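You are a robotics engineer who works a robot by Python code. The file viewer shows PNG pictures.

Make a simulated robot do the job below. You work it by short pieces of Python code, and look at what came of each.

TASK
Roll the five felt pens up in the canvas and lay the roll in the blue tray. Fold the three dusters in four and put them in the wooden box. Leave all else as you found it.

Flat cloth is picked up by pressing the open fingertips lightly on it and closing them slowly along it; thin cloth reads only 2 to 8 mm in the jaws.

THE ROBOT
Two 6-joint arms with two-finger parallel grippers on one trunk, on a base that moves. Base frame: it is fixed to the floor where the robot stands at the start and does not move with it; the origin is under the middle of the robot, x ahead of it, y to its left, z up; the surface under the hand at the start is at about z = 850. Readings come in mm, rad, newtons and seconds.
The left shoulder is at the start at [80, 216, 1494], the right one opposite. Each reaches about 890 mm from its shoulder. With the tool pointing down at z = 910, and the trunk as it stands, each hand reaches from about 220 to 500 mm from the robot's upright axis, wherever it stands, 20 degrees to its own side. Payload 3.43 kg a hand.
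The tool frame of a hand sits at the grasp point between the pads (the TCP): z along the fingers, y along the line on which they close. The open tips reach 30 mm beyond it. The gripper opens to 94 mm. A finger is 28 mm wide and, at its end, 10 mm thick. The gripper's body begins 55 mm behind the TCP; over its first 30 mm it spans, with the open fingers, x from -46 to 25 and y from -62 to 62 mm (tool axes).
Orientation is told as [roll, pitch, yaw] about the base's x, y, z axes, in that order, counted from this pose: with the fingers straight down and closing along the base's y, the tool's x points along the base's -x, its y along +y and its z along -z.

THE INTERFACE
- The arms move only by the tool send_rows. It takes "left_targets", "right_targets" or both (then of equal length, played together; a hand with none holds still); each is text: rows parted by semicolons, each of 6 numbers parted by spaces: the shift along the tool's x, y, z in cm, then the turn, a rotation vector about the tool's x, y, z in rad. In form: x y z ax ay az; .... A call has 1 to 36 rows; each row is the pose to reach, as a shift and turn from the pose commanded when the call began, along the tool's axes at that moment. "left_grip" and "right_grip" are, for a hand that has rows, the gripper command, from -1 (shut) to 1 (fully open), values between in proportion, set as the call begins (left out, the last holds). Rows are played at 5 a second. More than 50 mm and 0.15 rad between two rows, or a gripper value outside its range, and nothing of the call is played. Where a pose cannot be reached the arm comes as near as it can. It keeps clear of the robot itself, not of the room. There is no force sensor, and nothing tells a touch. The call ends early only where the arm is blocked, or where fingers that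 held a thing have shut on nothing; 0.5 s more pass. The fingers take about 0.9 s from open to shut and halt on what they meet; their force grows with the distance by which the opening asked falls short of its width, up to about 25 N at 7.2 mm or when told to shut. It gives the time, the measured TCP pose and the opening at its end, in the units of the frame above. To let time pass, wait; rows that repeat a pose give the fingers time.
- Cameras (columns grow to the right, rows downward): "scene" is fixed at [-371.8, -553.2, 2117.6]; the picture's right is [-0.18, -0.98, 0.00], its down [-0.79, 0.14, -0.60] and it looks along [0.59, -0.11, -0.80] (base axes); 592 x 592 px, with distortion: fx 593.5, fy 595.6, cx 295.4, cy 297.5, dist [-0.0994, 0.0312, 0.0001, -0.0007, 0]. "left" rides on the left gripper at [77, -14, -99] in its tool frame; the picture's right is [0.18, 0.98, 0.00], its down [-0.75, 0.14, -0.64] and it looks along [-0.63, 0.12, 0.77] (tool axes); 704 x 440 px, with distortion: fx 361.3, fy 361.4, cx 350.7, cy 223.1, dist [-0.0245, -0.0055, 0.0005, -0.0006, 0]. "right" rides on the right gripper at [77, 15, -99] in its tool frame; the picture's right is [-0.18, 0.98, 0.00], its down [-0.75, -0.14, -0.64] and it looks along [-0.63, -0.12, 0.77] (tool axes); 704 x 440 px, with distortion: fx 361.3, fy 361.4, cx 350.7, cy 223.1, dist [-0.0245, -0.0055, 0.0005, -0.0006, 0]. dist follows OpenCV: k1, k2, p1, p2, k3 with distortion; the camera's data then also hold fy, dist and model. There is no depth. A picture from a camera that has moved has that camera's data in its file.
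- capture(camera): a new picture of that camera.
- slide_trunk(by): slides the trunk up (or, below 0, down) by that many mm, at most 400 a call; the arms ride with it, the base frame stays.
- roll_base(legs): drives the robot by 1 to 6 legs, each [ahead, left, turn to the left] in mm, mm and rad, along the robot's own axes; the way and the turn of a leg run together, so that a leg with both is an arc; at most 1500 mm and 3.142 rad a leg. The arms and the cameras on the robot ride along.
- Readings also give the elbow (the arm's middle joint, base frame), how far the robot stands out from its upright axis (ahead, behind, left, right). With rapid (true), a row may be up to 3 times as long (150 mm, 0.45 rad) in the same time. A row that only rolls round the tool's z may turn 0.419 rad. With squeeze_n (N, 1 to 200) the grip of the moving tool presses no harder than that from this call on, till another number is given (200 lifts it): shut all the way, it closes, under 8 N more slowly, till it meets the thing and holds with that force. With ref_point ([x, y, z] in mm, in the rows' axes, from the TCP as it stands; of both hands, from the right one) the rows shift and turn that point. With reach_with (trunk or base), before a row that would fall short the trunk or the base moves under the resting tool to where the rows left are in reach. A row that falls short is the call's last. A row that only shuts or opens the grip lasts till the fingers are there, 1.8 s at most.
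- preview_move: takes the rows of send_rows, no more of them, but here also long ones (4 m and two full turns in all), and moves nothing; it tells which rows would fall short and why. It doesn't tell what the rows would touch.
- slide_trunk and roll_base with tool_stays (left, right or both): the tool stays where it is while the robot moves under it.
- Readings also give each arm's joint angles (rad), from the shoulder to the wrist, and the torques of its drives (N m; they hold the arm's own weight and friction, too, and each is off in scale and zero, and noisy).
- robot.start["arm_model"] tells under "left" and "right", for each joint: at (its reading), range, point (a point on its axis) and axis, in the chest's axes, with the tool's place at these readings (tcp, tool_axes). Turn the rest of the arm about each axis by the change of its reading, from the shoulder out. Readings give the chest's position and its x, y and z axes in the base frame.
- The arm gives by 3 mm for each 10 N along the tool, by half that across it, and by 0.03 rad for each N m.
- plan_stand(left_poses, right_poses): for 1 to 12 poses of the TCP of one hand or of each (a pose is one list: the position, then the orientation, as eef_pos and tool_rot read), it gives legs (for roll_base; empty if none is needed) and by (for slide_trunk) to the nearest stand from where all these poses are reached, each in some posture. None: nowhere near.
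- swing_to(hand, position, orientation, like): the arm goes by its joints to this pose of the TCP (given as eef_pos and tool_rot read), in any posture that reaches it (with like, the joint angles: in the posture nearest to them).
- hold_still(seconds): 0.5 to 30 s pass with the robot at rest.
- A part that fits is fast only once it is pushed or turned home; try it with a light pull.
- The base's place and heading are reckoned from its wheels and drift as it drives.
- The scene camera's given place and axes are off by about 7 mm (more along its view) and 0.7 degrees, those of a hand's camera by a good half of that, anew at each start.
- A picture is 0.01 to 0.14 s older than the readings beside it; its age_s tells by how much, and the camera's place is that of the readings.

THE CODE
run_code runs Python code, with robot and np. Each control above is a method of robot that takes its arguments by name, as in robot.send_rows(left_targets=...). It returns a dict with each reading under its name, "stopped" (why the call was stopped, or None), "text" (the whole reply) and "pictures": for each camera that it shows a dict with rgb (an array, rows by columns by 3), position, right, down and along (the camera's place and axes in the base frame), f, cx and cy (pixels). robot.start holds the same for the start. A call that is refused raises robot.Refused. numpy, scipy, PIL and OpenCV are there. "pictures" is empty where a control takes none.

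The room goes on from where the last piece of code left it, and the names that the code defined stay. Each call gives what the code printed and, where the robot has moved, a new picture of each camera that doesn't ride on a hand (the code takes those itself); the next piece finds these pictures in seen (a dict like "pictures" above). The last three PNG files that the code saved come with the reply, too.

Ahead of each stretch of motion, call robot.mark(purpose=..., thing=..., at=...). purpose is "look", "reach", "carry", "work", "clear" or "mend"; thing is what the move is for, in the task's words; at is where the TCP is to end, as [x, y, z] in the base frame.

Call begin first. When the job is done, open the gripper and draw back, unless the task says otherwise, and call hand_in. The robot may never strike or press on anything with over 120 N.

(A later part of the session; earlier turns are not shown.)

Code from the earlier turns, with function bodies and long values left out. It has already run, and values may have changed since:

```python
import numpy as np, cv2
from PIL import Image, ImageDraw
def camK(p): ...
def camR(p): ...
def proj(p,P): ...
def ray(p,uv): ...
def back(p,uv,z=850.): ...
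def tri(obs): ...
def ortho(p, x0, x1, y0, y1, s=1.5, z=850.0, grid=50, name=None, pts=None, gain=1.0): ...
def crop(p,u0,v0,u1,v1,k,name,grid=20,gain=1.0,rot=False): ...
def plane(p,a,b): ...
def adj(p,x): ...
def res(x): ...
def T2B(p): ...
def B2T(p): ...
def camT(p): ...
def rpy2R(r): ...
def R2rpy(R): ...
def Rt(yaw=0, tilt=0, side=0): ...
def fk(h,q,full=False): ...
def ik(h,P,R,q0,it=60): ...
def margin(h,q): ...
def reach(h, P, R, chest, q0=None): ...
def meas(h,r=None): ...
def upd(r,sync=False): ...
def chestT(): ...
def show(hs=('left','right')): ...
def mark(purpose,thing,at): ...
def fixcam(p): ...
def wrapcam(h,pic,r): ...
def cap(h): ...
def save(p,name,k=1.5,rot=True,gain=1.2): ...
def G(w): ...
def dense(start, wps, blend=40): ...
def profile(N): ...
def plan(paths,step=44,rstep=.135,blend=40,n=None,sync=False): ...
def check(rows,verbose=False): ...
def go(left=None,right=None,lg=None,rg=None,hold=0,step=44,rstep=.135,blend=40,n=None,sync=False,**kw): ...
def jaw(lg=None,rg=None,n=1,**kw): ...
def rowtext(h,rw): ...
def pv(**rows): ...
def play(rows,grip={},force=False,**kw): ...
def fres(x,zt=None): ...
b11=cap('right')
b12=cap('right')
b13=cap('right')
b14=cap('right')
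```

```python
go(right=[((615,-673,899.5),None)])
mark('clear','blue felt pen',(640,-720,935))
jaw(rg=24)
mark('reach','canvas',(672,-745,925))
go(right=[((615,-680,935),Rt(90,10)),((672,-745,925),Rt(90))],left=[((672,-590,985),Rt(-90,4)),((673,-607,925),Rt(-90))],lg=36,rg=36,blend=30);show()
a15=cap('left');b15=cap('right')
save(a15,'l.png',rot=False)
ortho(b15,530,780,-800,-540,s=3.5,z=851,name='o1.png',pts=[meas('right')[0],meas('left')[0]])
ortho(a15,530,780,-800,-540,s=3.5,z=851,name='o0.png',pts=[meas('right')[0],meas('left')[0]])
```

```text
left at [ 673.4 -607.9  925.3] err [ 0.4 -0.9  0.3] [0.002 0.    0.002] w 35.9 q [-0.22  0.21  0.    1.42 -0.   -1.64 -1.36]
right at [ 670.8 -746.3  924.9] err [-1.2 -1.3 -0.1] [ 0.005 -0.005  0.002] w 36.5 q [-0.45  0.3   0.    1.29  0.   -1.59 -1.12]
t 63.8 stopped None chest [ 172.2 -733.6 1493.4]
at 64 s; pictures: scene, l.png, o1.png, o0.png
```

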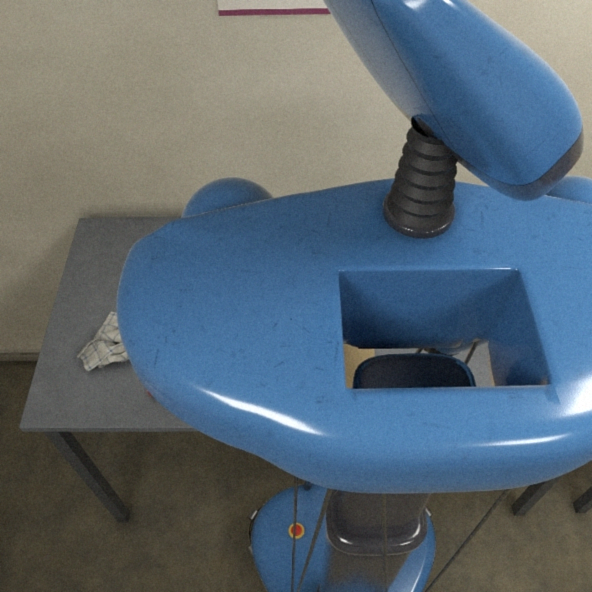

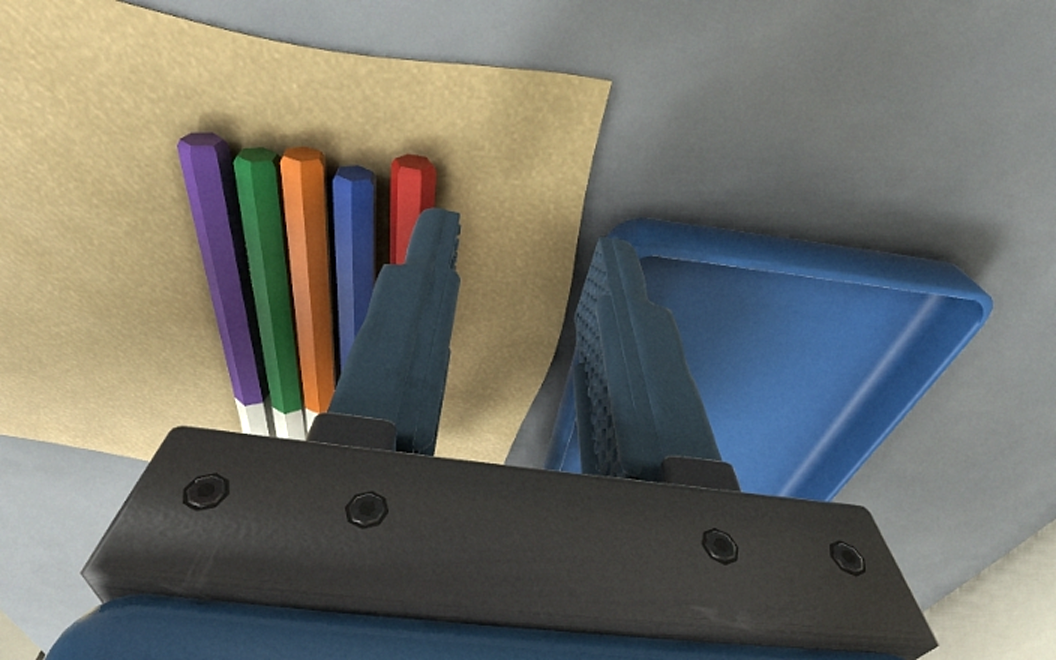

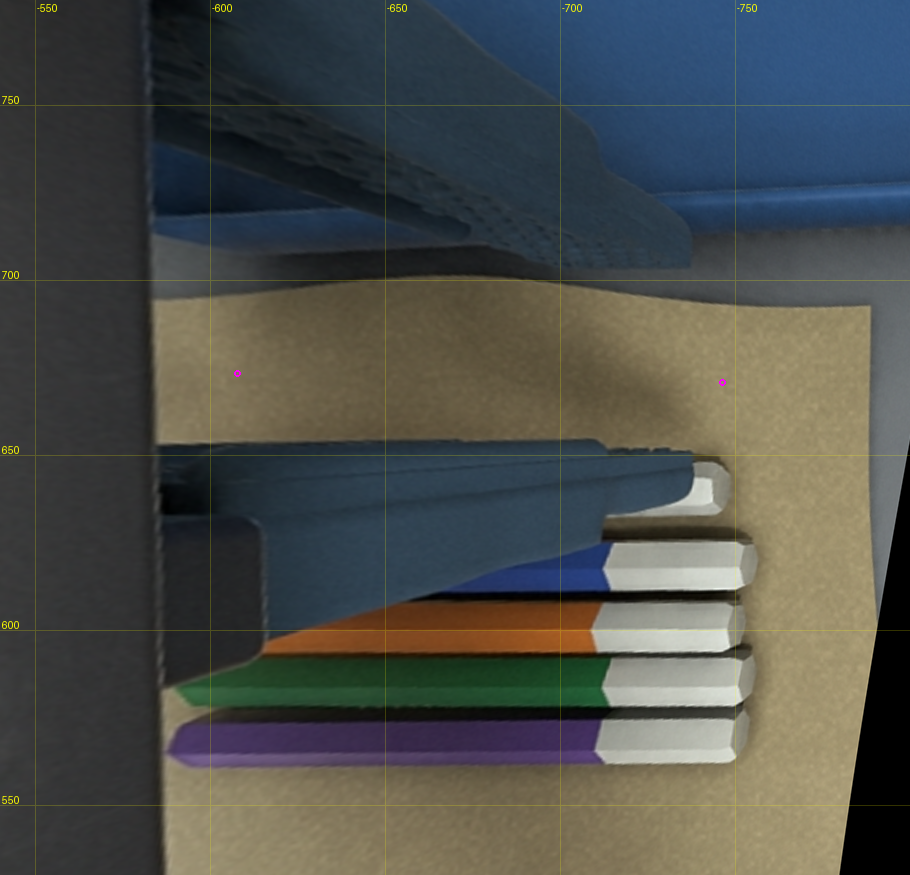

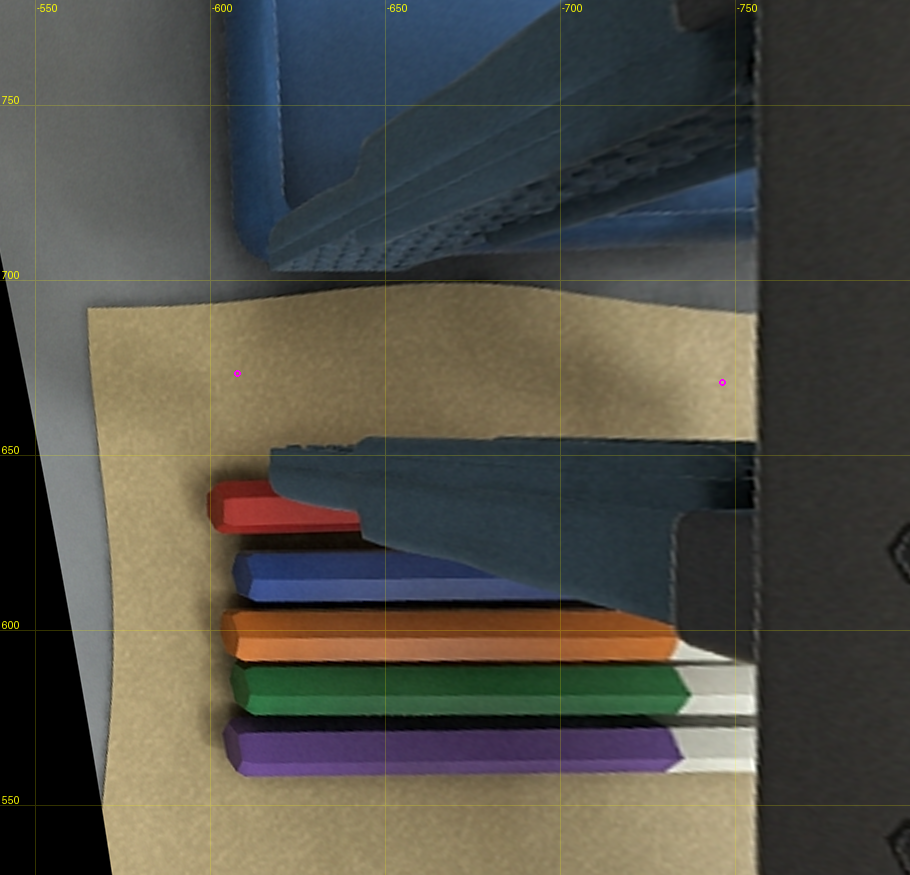

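```python
go(left=[((673,-607,890),None),((672,-607,879),None)],right=[((676,-746,890),None),((674,-746,879),None)],step=25,blend=8);show()
jaw(lg=0,rg=0,squeeze_n=7);show()
a16=cap('left');b16=cap('right')
save(a16,'l.png',rot=False);save(b16,'r.png',rot=False)
```

```text
left at [ 672.  -607.6  881.6] err [ 0.  -0.6  2.6] [ 0.002 -0.005  0.002] w 35.9 q [-0.22  0.22  0.    1.26 -0.   -1.48 -1.36]
right at [ 673.8 -746.4  881.9] err [-0.2 -0.4  2.9] [ 0.005 -0.007  0.003] w 36.3 q [-0.44  0.34  0.    1.1   0.   -1.43 -1.13]
t 64.9 stopped None chest [ 170.3 -733.8 1493.6]
left at [ 671.9 -607.6  881.7] err [-0.1 -0.6  2.7] [-0.    -0.     0.002] w 7.4 q [-0.22  0.22  0.    1.26  0.   -1.49 -1.36]
right at [ 673.7 -746.1  881.9] err [-0.3 -0.1  2.9] [ 0.003 -0.007  0.003] w 2.7 q [-0.44  0.34  0.    1.1   0.   -1.44 -1.13]
t 67.7 stopped None chest [ 171.  -733.6 1493.4]
at 68 s; pictures: scene, l.png, r.png
```

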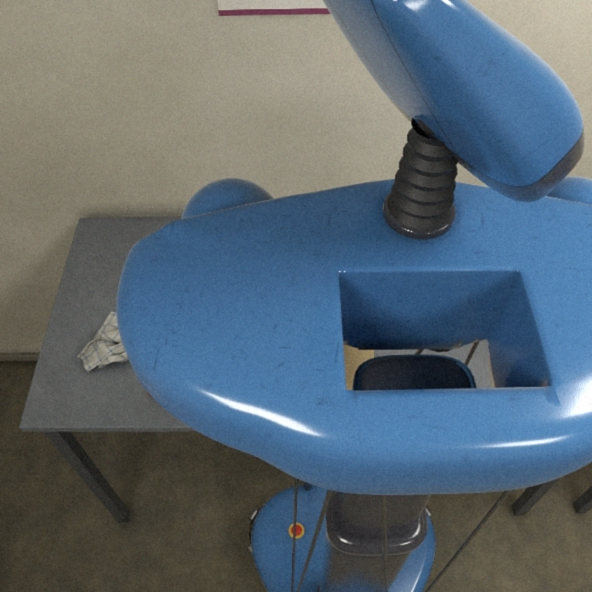

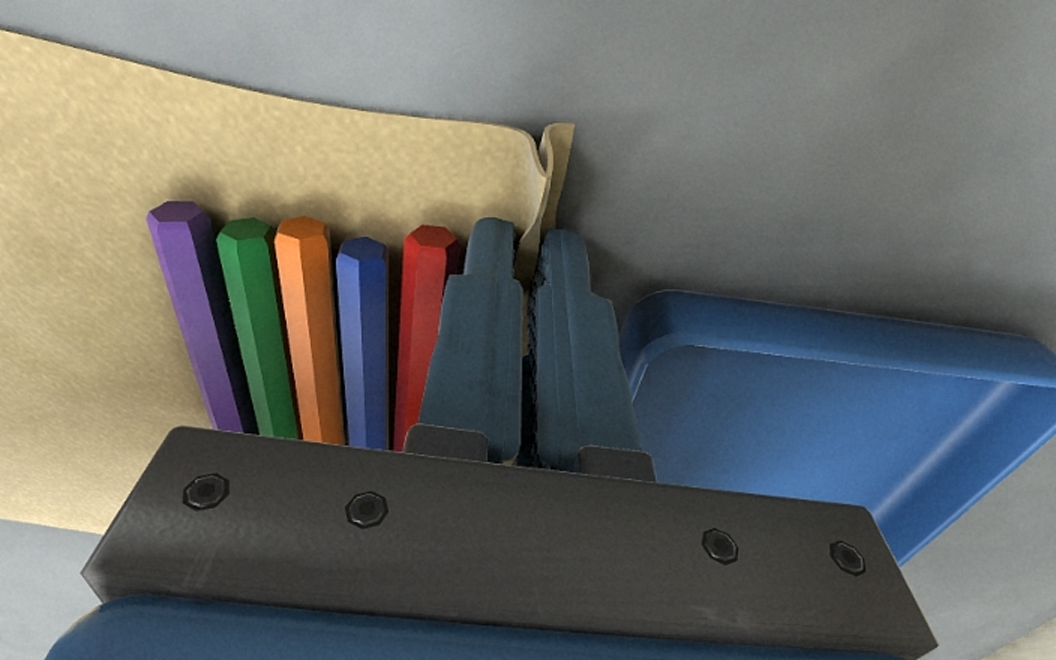

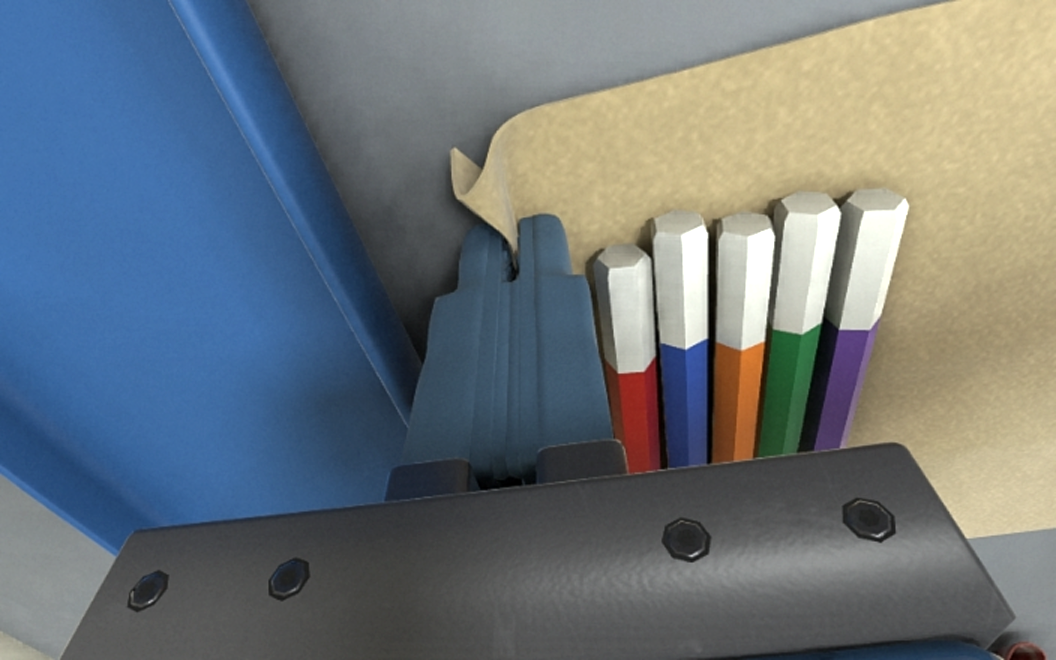

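```python
def tip(p,R): return (np.array(p,float)-30*R[:,2],R)
def tipof(h): p,R=meas(h);return p+30*R[:,2]
vL,vR=-607,-746
def both(pts,vL=vL,vR=vR,sd=0):
    return dict(left=[tip((u,vL,z),Rt(-90,t,-sd)) for u,z,t in pts],right=[tip((u,vR,z),Rt(90,t,sd)) for u,z,t in pts])
mark('work','canvas',(560,-676,915))
go(**both([(668,872,3),(635,895,15),(580,895,32)]),lg=0,rg=0,squeeze_n=20,step=14,blend=15,sync=True);show()
a17=cap('left');b17=cap('right')
save(a17,'l.png',rot=False);save(b17,'r.png',rot=False)
```

```text
left at [ 563.9 -607.3  920.9] err [-0.2 -0.3  0.5] [-0.003  0.001  0.002] w 5.9 q [-0.42 -0.36  0.    1.9  -0.25 -1.03 -1.08]
right at [ 562.8 -747.3  920.1] err [-1.3 -1.3 -0.3] [-0.     0.001  0.005] w 2.5 q [-0.78 -0.19  0.    1.76 -0.41 -1.18 -0.71]
t 70.8 stopped None chest [ 171.9 -733.6 1493.4]
at 71 s; pictures: scene, l.png, r.png
```

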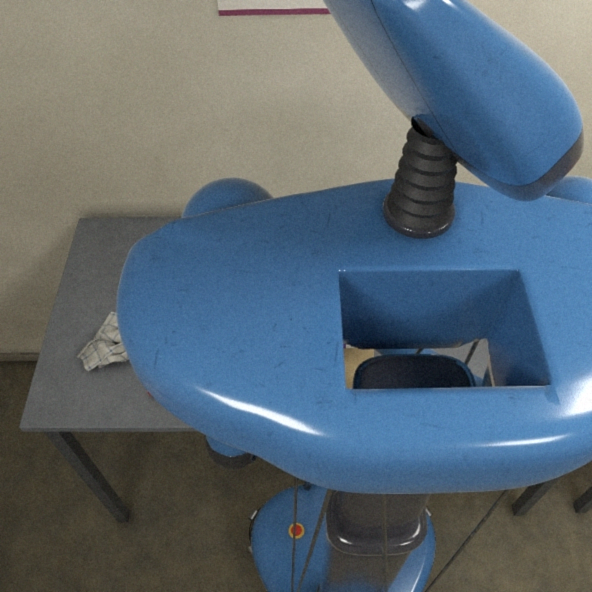

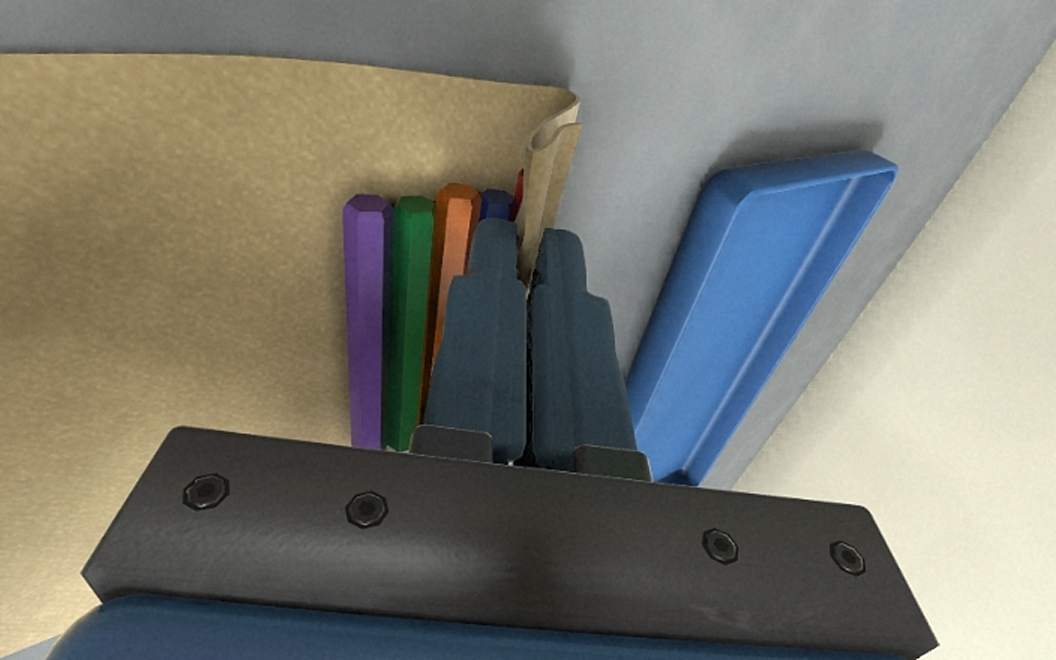

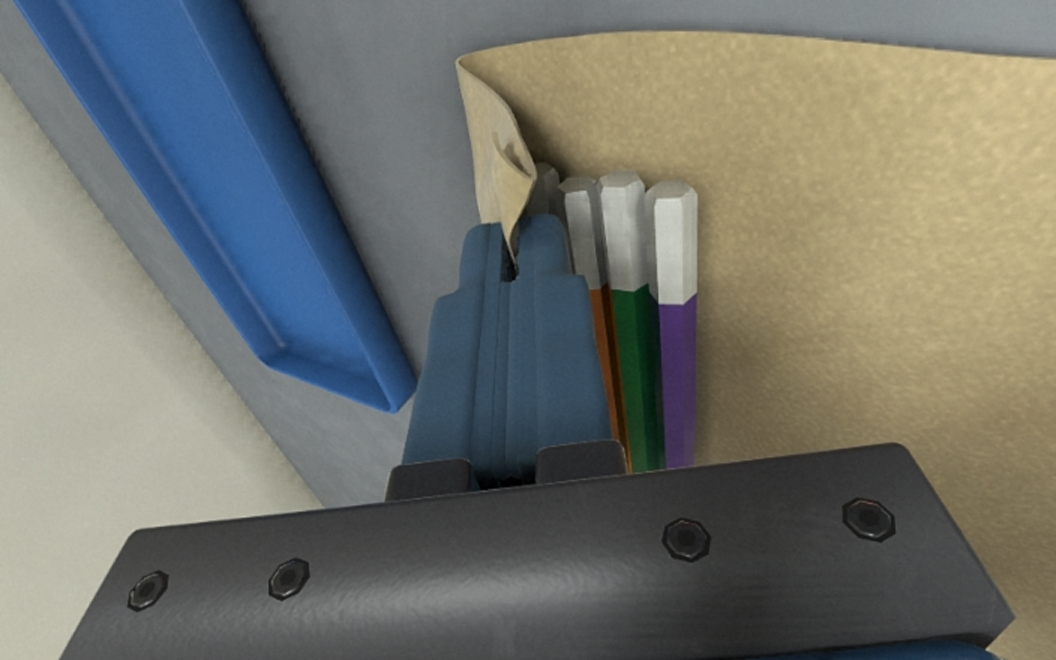

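```python
ortho(b17,380,700,-810,-540,s=2.5,z=858,name='o1.png')
ortho(a17,380,700,-810,-540,s=2.5,z=858,name='o0.png')
for t in(40,50,60):
    for L in (510,490):
        d=both([(540,885,t-5),(L,862,t)]);print(t,L,pv(**d)[:300])
```

```text
40 510 every row is in reach
40 490 right hand would fall short: row 2 (row 2: the arm would meet the robot's body; short by 18.0 mm and 0.035 rad; no clear posture reaches the last pose from here; it does with the base 0.0 mm ahead and 100.0 to the left; it does with the tool turned by [0.052, 0.262, 0.0] rad about the base axes; wit
50 510 right hand would fall short: row 2 (row 2: the arm would meet the robot's body; short by 27.0 mm and 0.052 rad; no clear posture reaches the last pose from here; it does with the base 0.0 mm ahead and 100.0 to the left; it does with the tool turned by [0.052, 0.262, 0.0] rad about the base axes; wit
50 490 right hand would fall short: row 2 (row 2: the arm would meet the robot's body; short by 44.0 mm and 0.052 rad; no clear posture reaches the last pose from here; it does with the base 0.0 mm ahead and 100.0 to the left; it does with the tool turned by [0.157, 0.157, 0.14] rad about the base axes; wi
60 510 right hand would fall short: row 1, 2 (row 1: the arm would meet the robot's body; short by 7.0 mm and 0.052 rad; no clear posture reaches the last pose from here; it does with the base 0.0 mm ahead and 100.0 to the left; it does with the tool turned by [0.087, 0.524, 0.0] rad about the base axes; w
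60 490 left hand would fall short: row 2 (row 2: the arm would meet the robot's body; short by 13.0 mm and 0.017 rad; no clear posture reaches the last pose from here; it does with the base -71.0 mm ahead and 71.0 to the left; it does with the tool turned by [0.052, 0.262, 0.0] rad about the base axes; wit
at 71 s; pictures: scene, o1.png, o0.png
```

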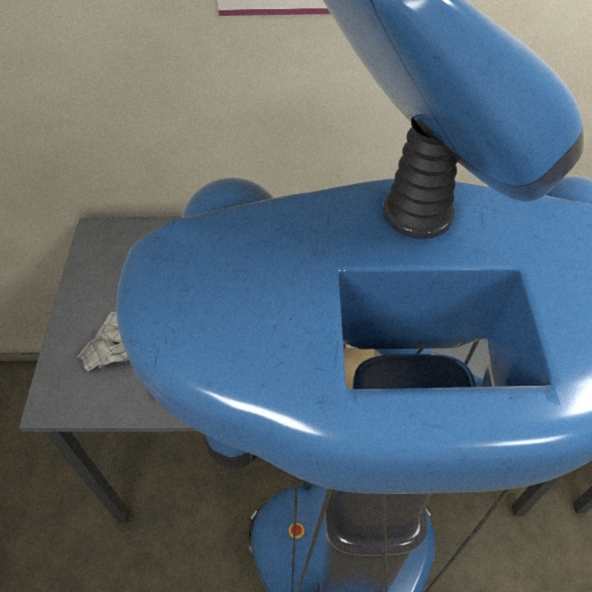

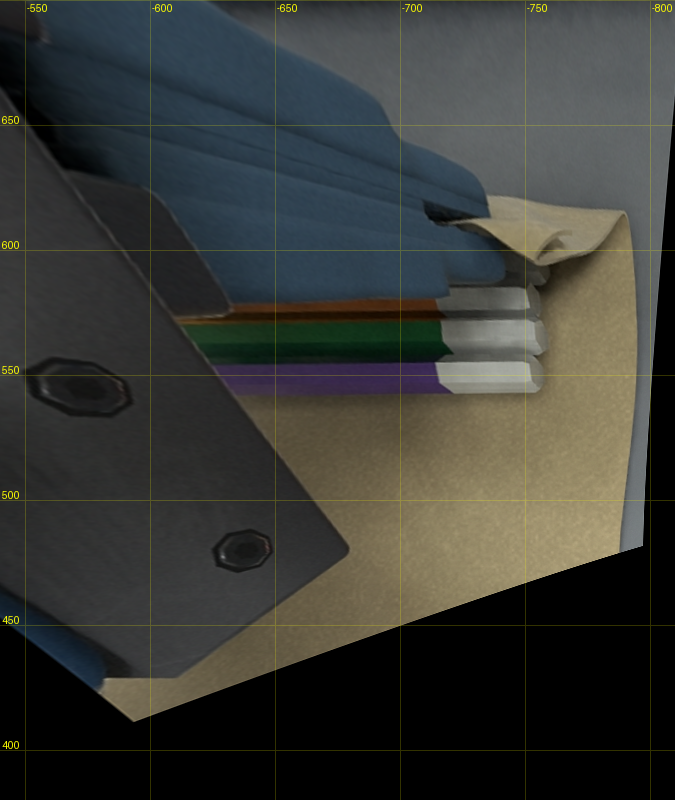

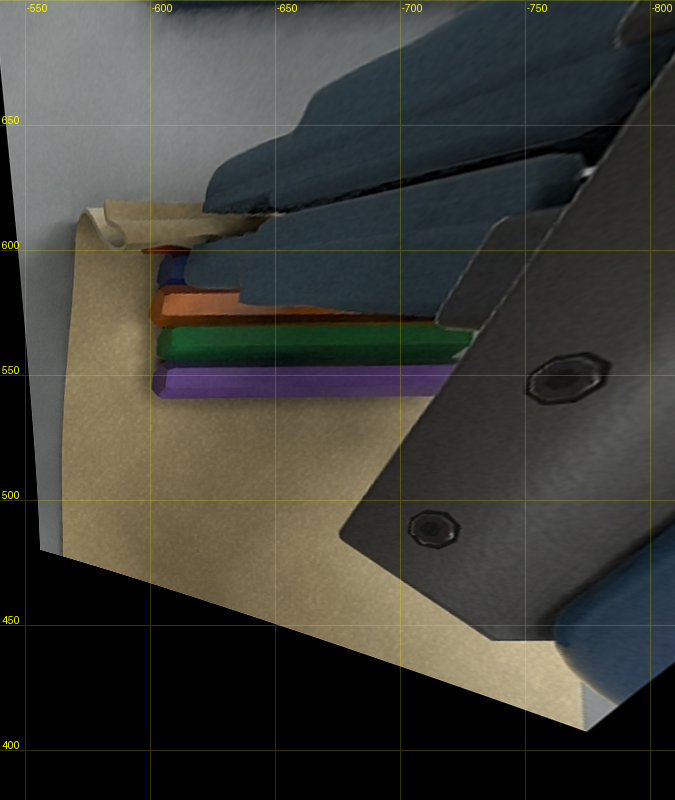

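```python
mark('work','canvas',(472,-676,885))
go(**both([(540,889,30),(497,874,26),(484,858,22)]),step=14,blend=15,sync=True);show()
a18=cap('left');b18=cap('right')
save(a18,'l.png',rot=False);save(b18,'r.png',rot=False)
```

```text
left at [ 472.8 -607.2  885.9] err [ 0.  -0.2  0.1] [-0.003 -0.003 -0.002] w 5.9 q [-0.56 -0.5   0.    1.92 -0.22 -1.1  -0.95]
right at [ 471.3 -747.1  884.9] err [-1.4 -1.1 -0.9] [ 0.005 -0.003  0.007] w 2.5 q [-0.95 -0.29  0.    1.79 -0.32 -1.27 -0.56]
t 73.7 stopped None chest [ 171.8 -733.6 1493.4]
at 74 s; pictures: scene, l.png, r.png
```

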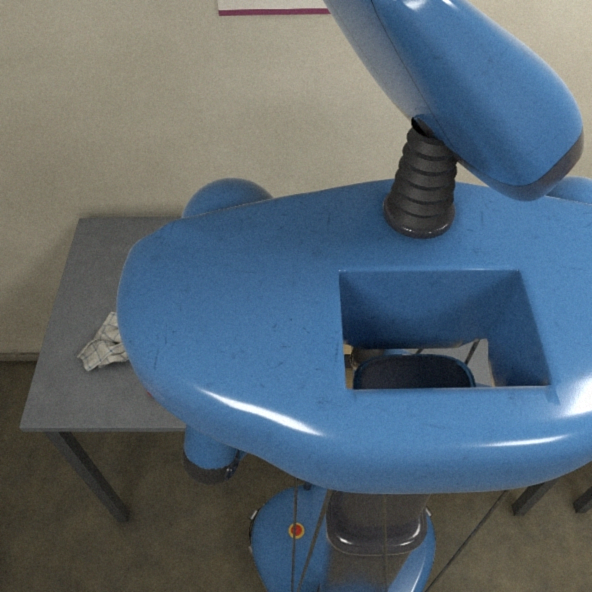

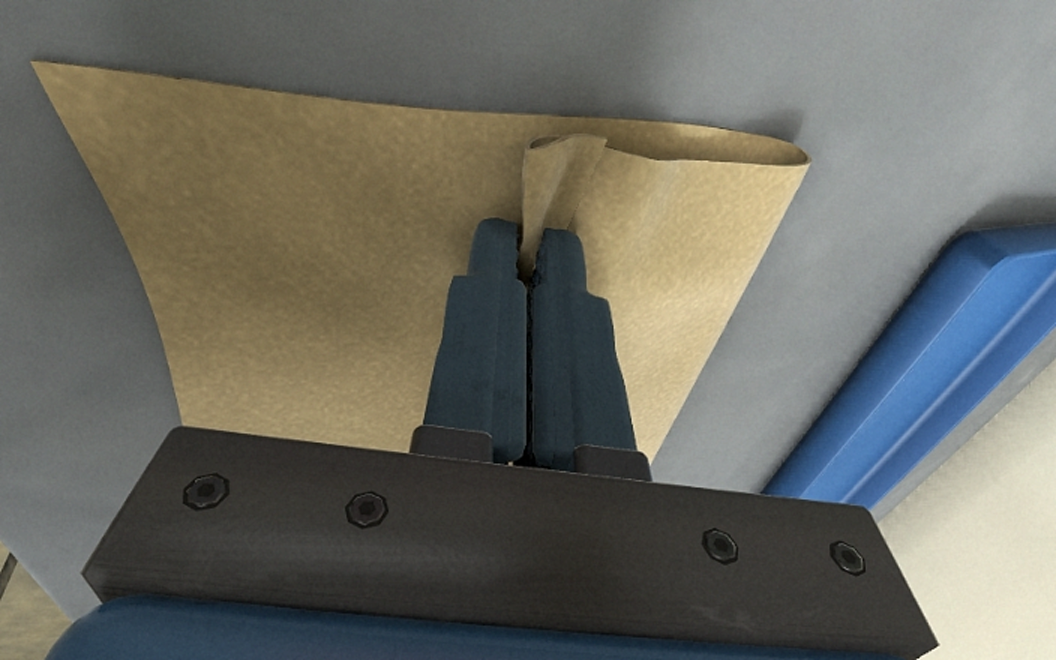

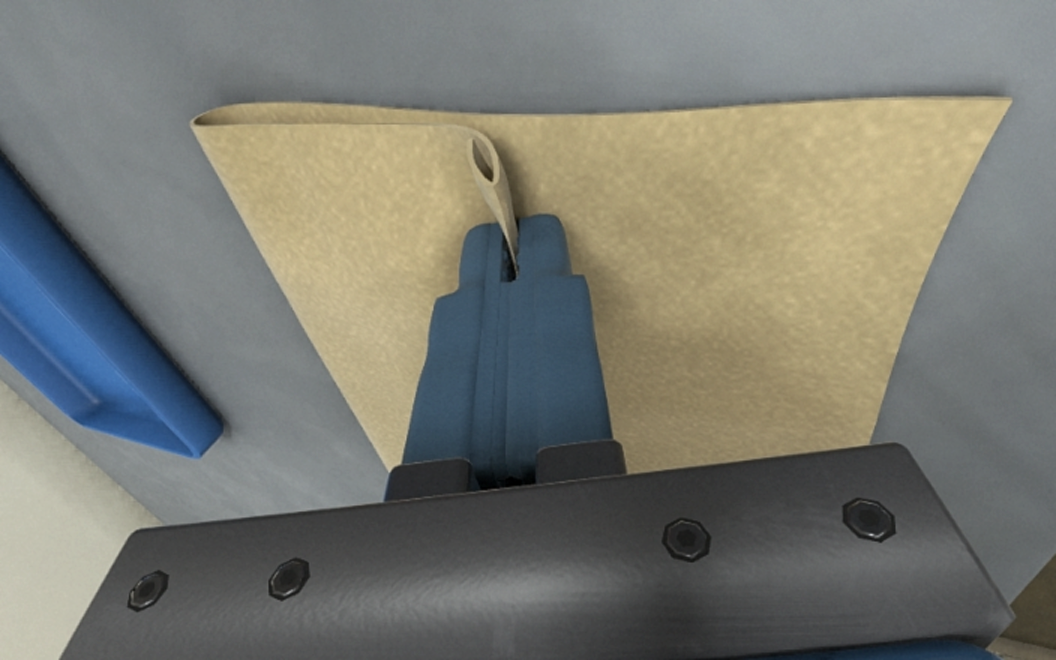

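```python
def pair(a,b,x0,x1,y0,y1,s,z,name):
    ortho(a,x0,x1,y0,y1,s=s,z=z,name='_a.png');ortho(b,x0,x1,y0,y1,s=s,z=z,name='_b.png')
    A=np.array(Image.open('_a.png'));B=np.array(Image.open('_b.png'))
    import os;os.remove('_a.png');os.remove('_b.png')
    Image.fromarray(np.hstack([A,B])).save(name)
pair(a18,b18,350,680,-810,-540,2.2,856,'o0.png')
mark('work','canvas',(515,-676,886))
go(**both([(500,857.5,16),(522,857.5,10)]),step=9,blend=15,sync=True);show()
a19=cap('left');b19=cap('right')
pair(a19,b19,350,680,-810,-540,2.2,856,'o1.png')
save(b19,'r.png',rot=False)
```

```text
left at [ 517.  -607.4  887.1] err [ 0.2 -0.4  0.1] [-0.    -0.001 -0.003] w 5.9 q [-0.38 -0.29  0.    1.83 -0.06 -1.38 -1.2 ]
right at [ 515.8 -747.3  886.9] err [-1.  -1.3 -0.1] [ 0.002 -0.001  0.003] w 2.5 q [-0.72 -0.14  0.    1.7  -0.12 -1.43 -0.84]
t 75.6 stopped None chest [ 171.9 -733.6 1493.4]
at 76 s; pictures: scene, o0.png, o1.png, r.png
```

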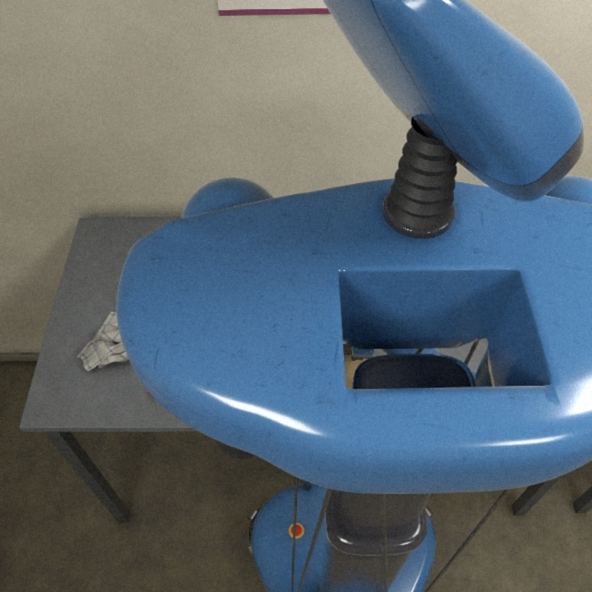

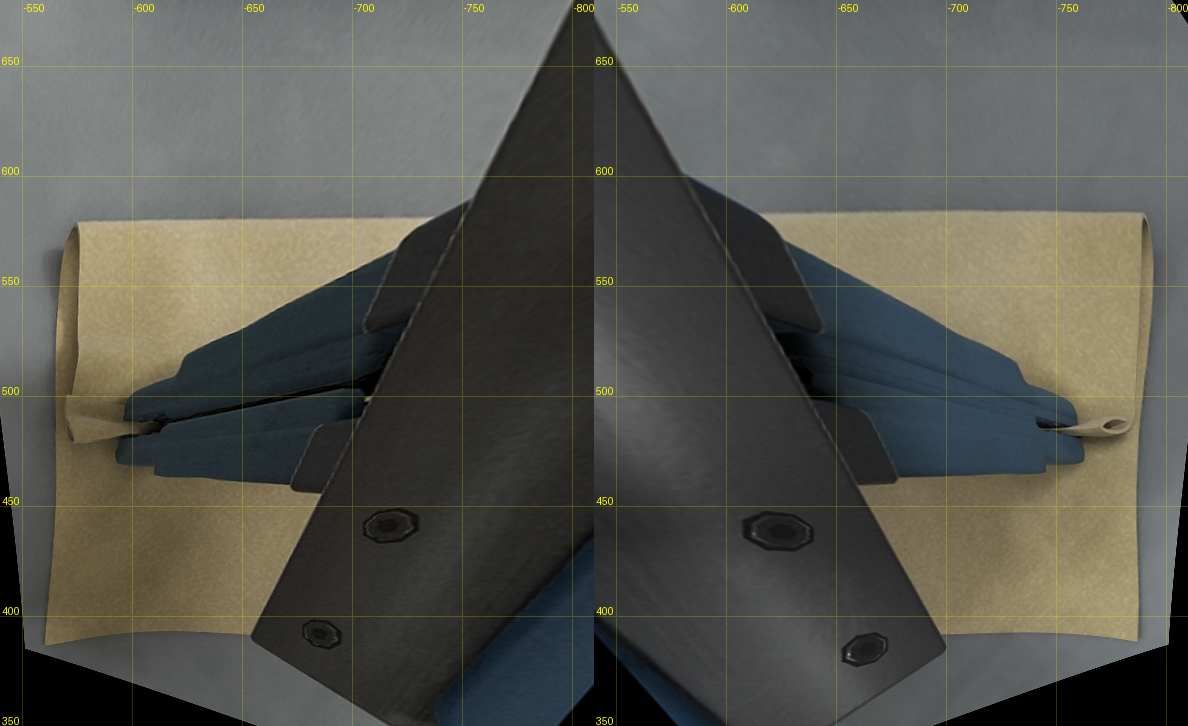

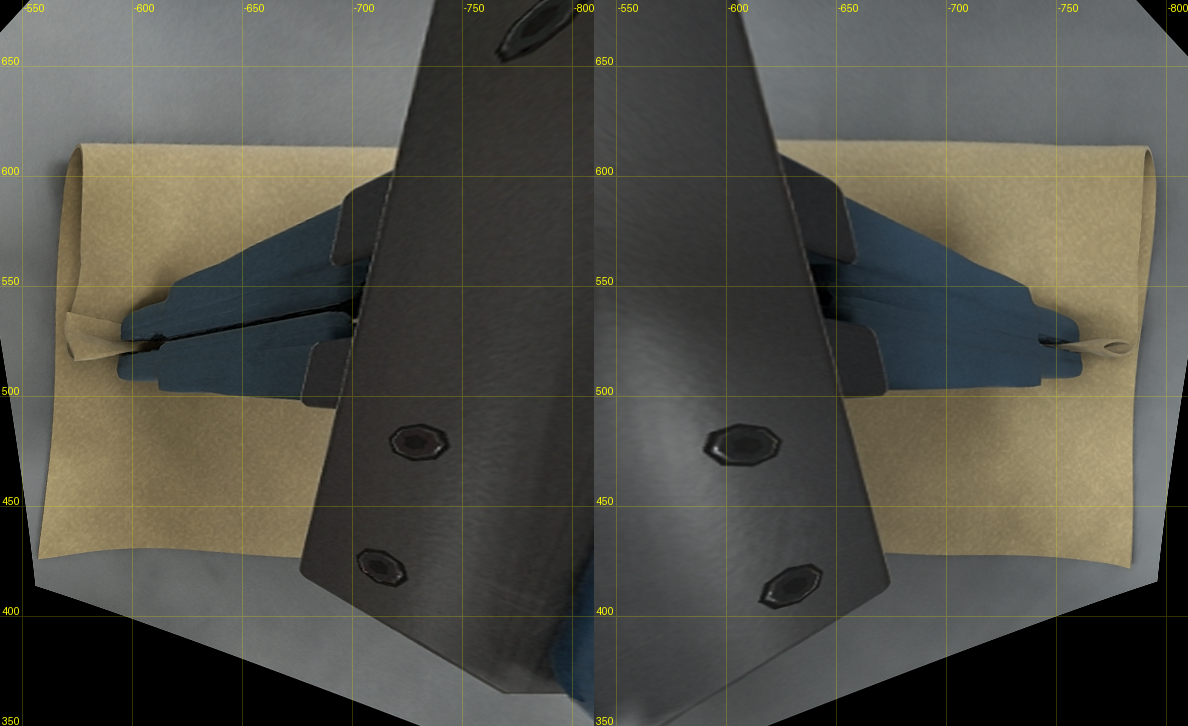

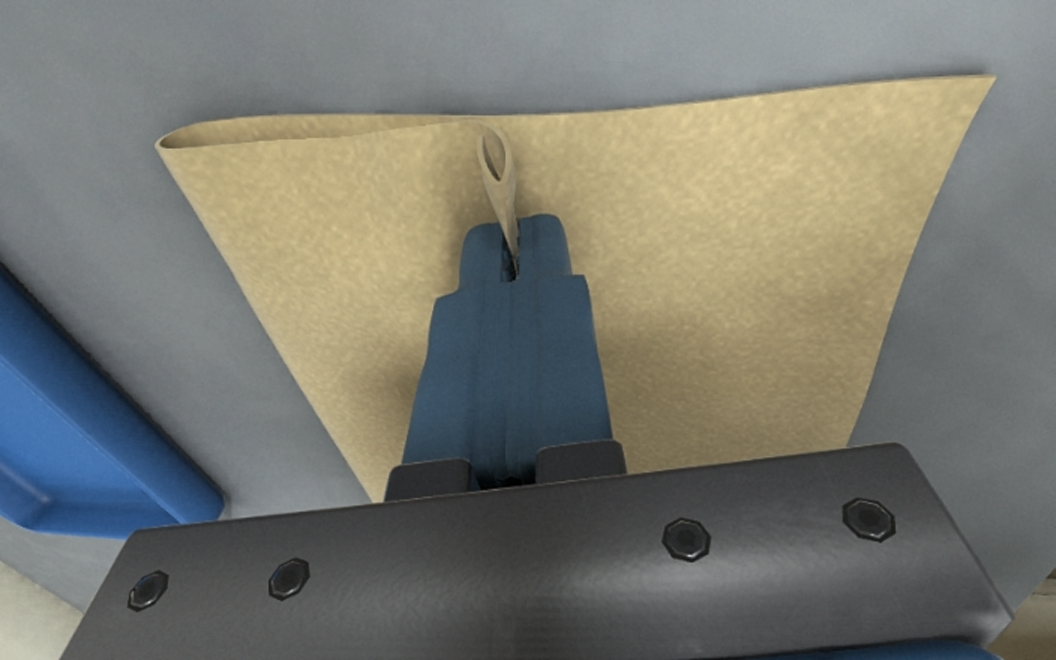

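```python
mark('clear','canvas',(520,-746,915))
go(**both([(520,862,10),(516,890,8)]),lg=16,rg=16,step=12,n=4,sync=True)
mark('reach','canvas',(577,-678,915))
go(left=[((540,-540,935),Rt(-90,0,-15)),((560,-490,925),Rt(-90,0,-25))],right=[((545,-725,930),Rt(90,4)),((577,-678,915),Rt(90))],rg=92,lg=70);show()
a20=cap('left');b20=cap('right')
save(a20,'l.png',rot=False);save(b20,'r.png',rot=False)
pair(a20,b20,380,680,-810,-540,2.2,858,'o1.png')
```

```text
left at [ 559.5 -490.5  925.8] err [-0.5 -0.5  0.8] [ 0.    -0.005 -0.   ] w 69.7 q [ 0.35 -0.08  0.    1.71  0.42 -1.77 -1.87]
right at [ 574.9 -679.7  914.7] err [-2.1 -1.7 -0.3] [0.003 0.    0.003] w 92.0 q [-0.69  0.18  0.    1.44  0.   -1.61 -0.88]
t 78.5 stopped None chest [ 171.8 -734.1 1493.4]
at 79 s; pictures: scene, l.png, r.png, o1.png
```

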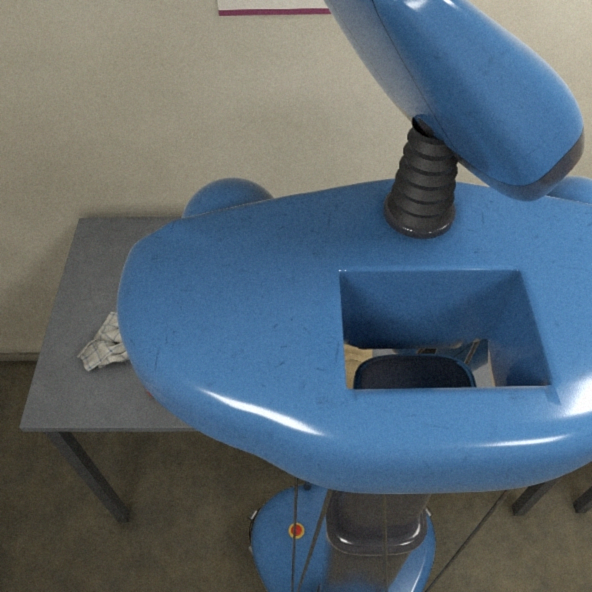

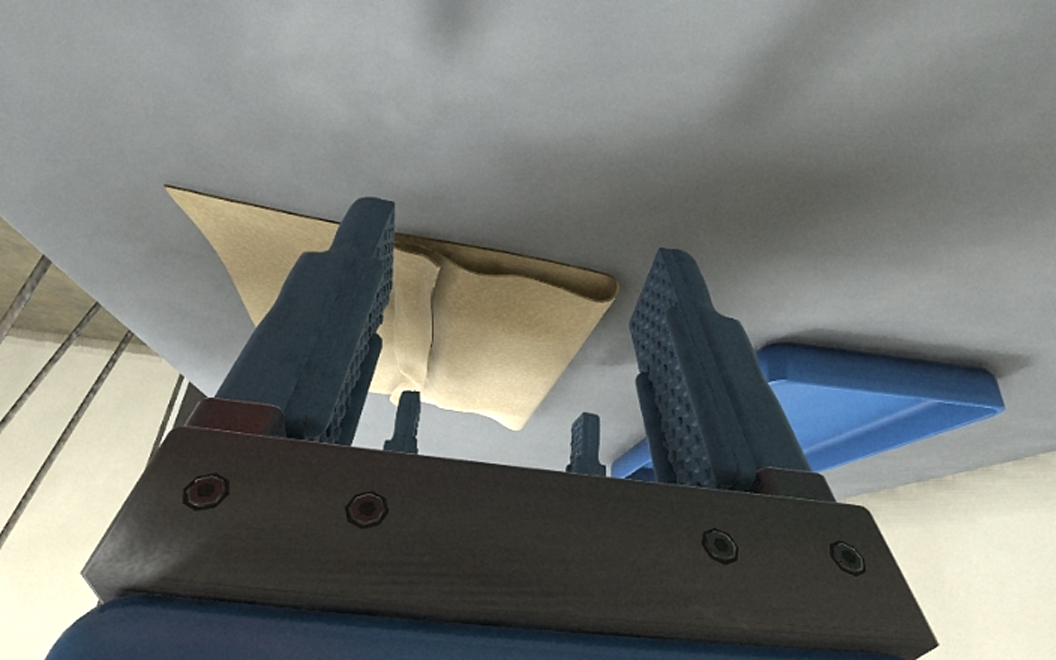

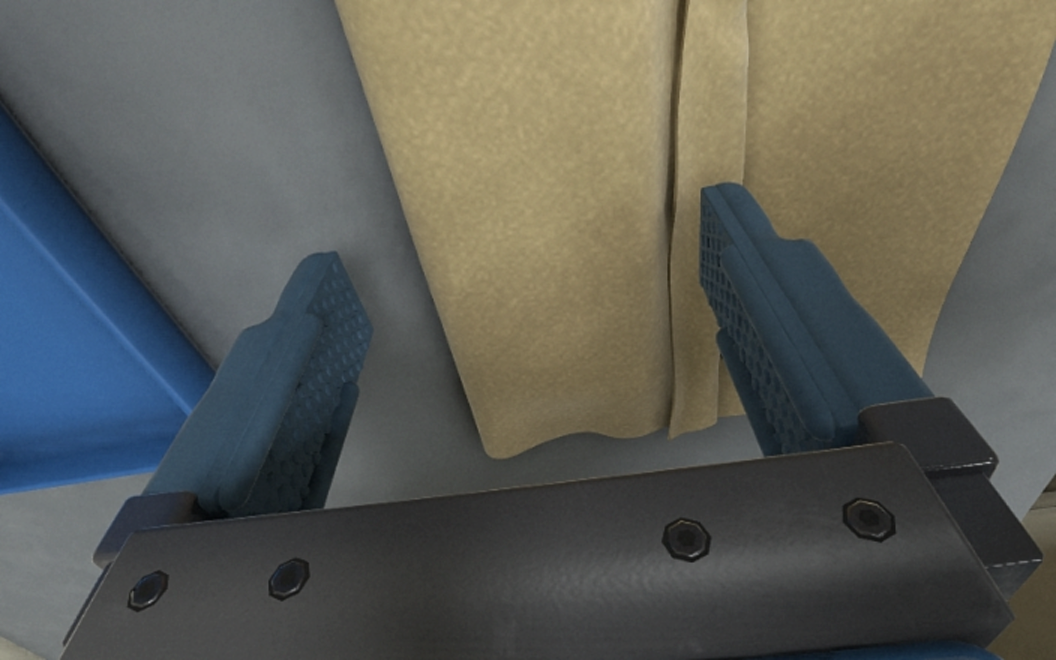

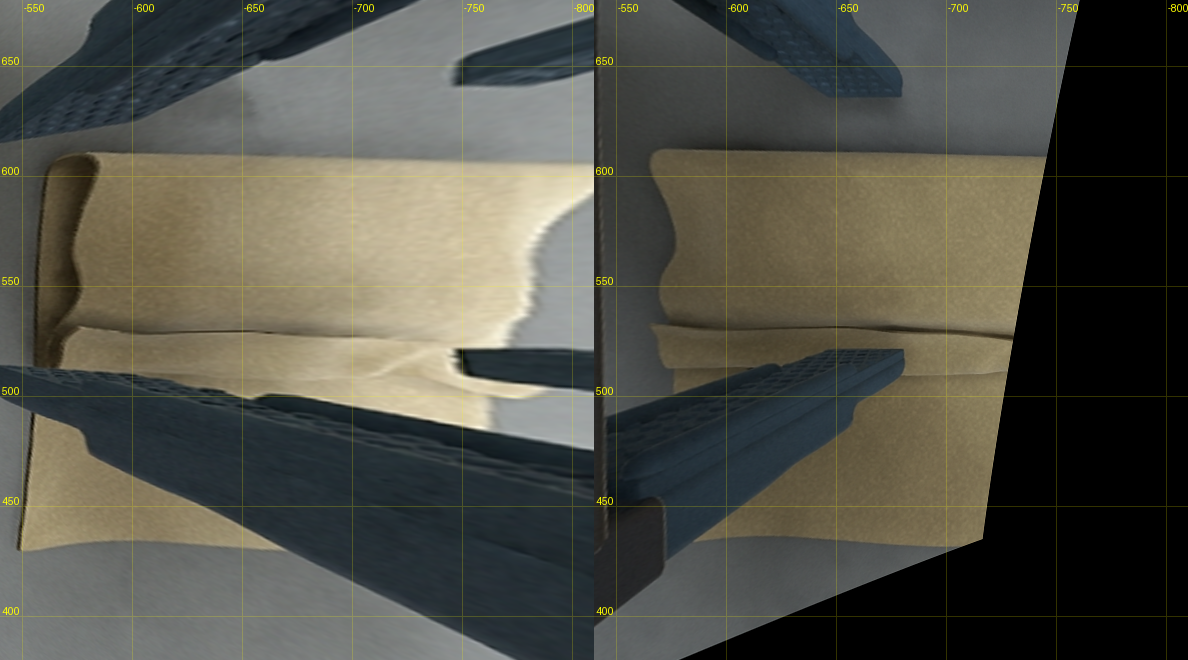

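```python
mark('work','canvas',(571,-675,886))
go(right=[((572,-675,900),Rt(89)),((572,-675,886),Rt(89))],step=25,blend=8);show(['right'])
jaw(rg=47,squeeze_n=7);show(['right'])
a21=cap('left');b21=cap('right')
save(a21,'l.png',rot=False);save(b21,'r.png',rot=False)
pair(a21,b21,380,680,-810,-540,2.2,858,'o1.png')
```

```text
right at [ 570.7 -676.2  885.5] err [-1.3 -1.2 -0.5] [ 0.002 -0.     0.004] w 92.0 q [-0.7   0.18  0.    1.33  0.   -1.52 -0.85]
t 79.4 stopped None chest [ 172.1 -733.5 1493.4]
right at [ 570.4 -676.3  886.1] err [-1.6 -1.3  0.1] [ 0.002 -0.005  0.004] w 45.4 q [-0.71  0.18  0.    1.34 -0.   -1.52 -0.84]
t 83.2 stopped None chest [ 172.1 -733.5 1493.4]
at 83 s; pictures: scene, l.png, r.png, o1.png
```

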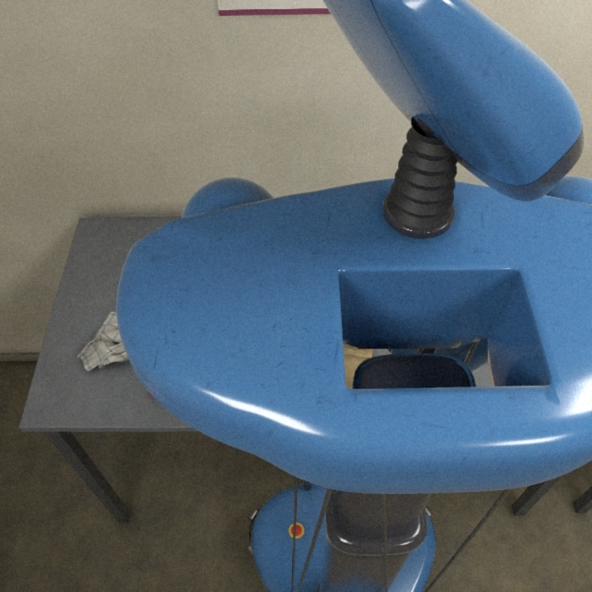

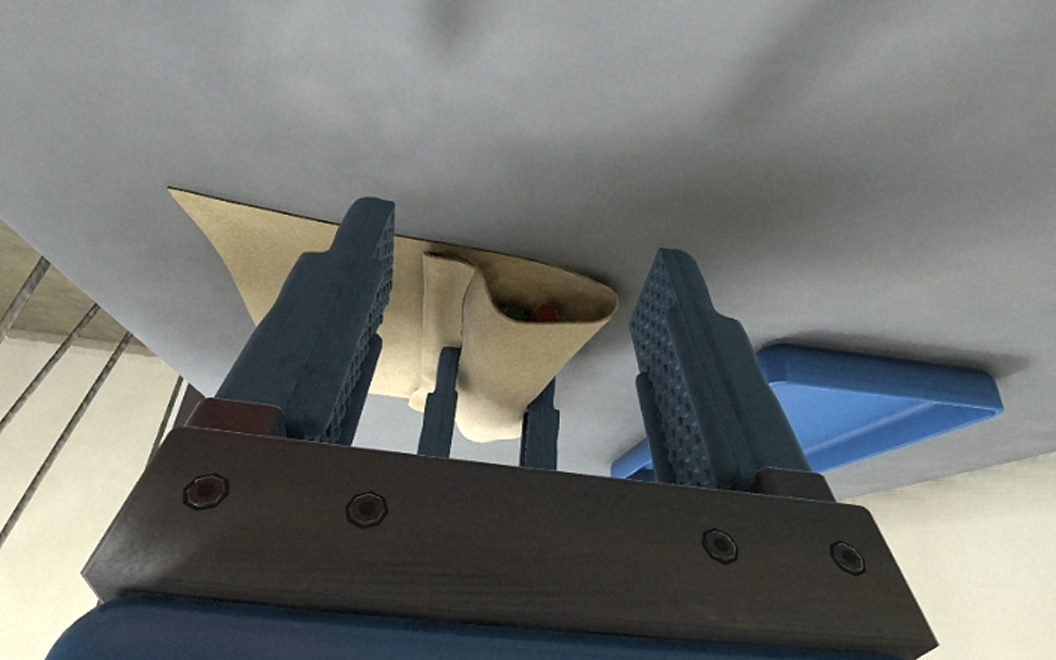

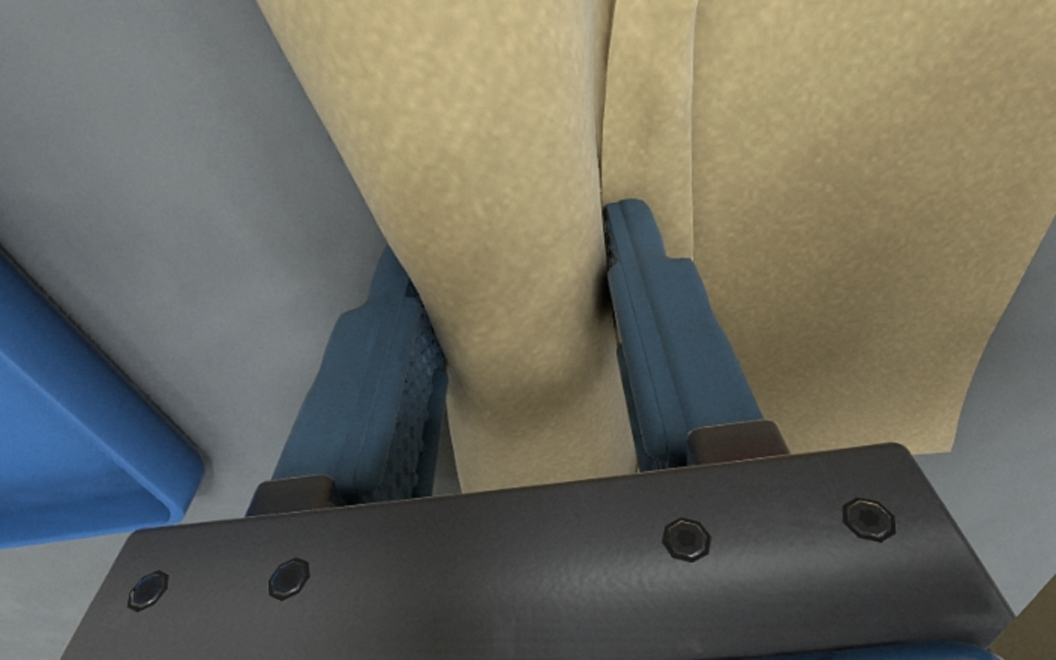

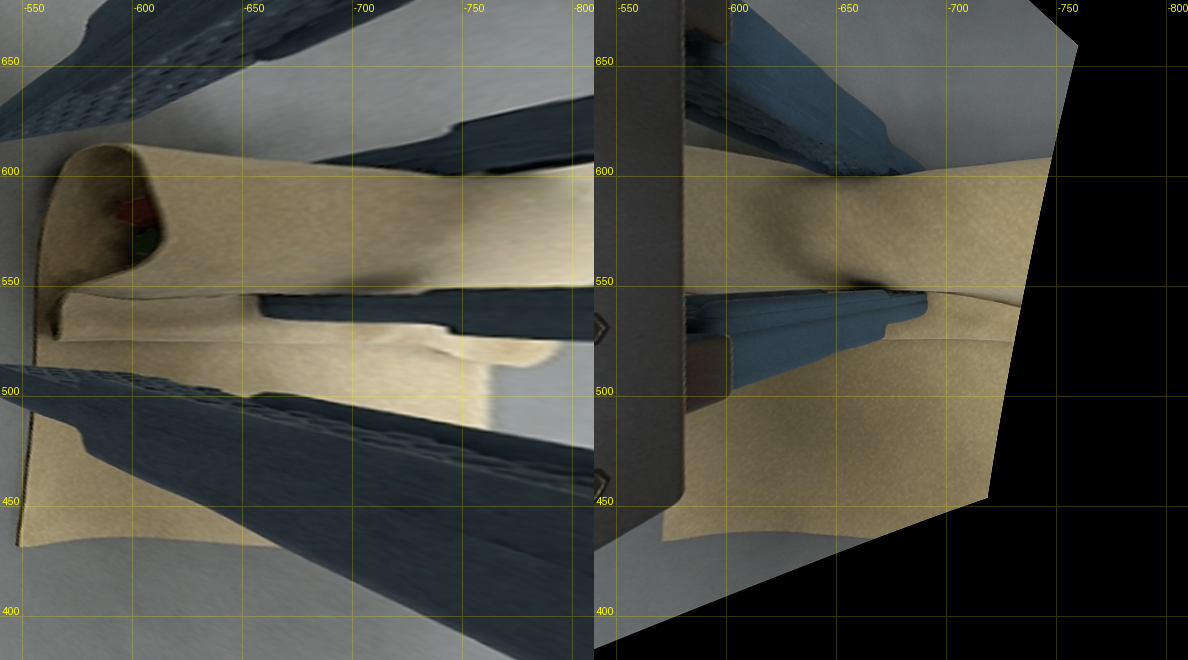

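```python
go(right=[((608,-675,885.5),None)],rg=52,step=7,squeeze_n=20);show(['right'])
a22=cap('left');b22=cap('right')
crop(a22,200,120,520,340,3.3,'l.png',grid=0,gain=1.3);save(b22,'r.png',rot=False)
pair(a22,b22,380,680,-810,-540,2.2,858,'o1.png')
```

```text
right at [ 606.1 -676.4  885.6] err [-1.9 -1.4  0.1] [ 0.002 -0.002  0.004] w 51.7 q [-0.65  0.27  0.    1.22  0.   -1.48 -0.9 ]
t 85.1 stopped None chest [ 172.  -733.5 1493.4]
at 85 s; pictures: scene, l.png, r.png, o1.png
```

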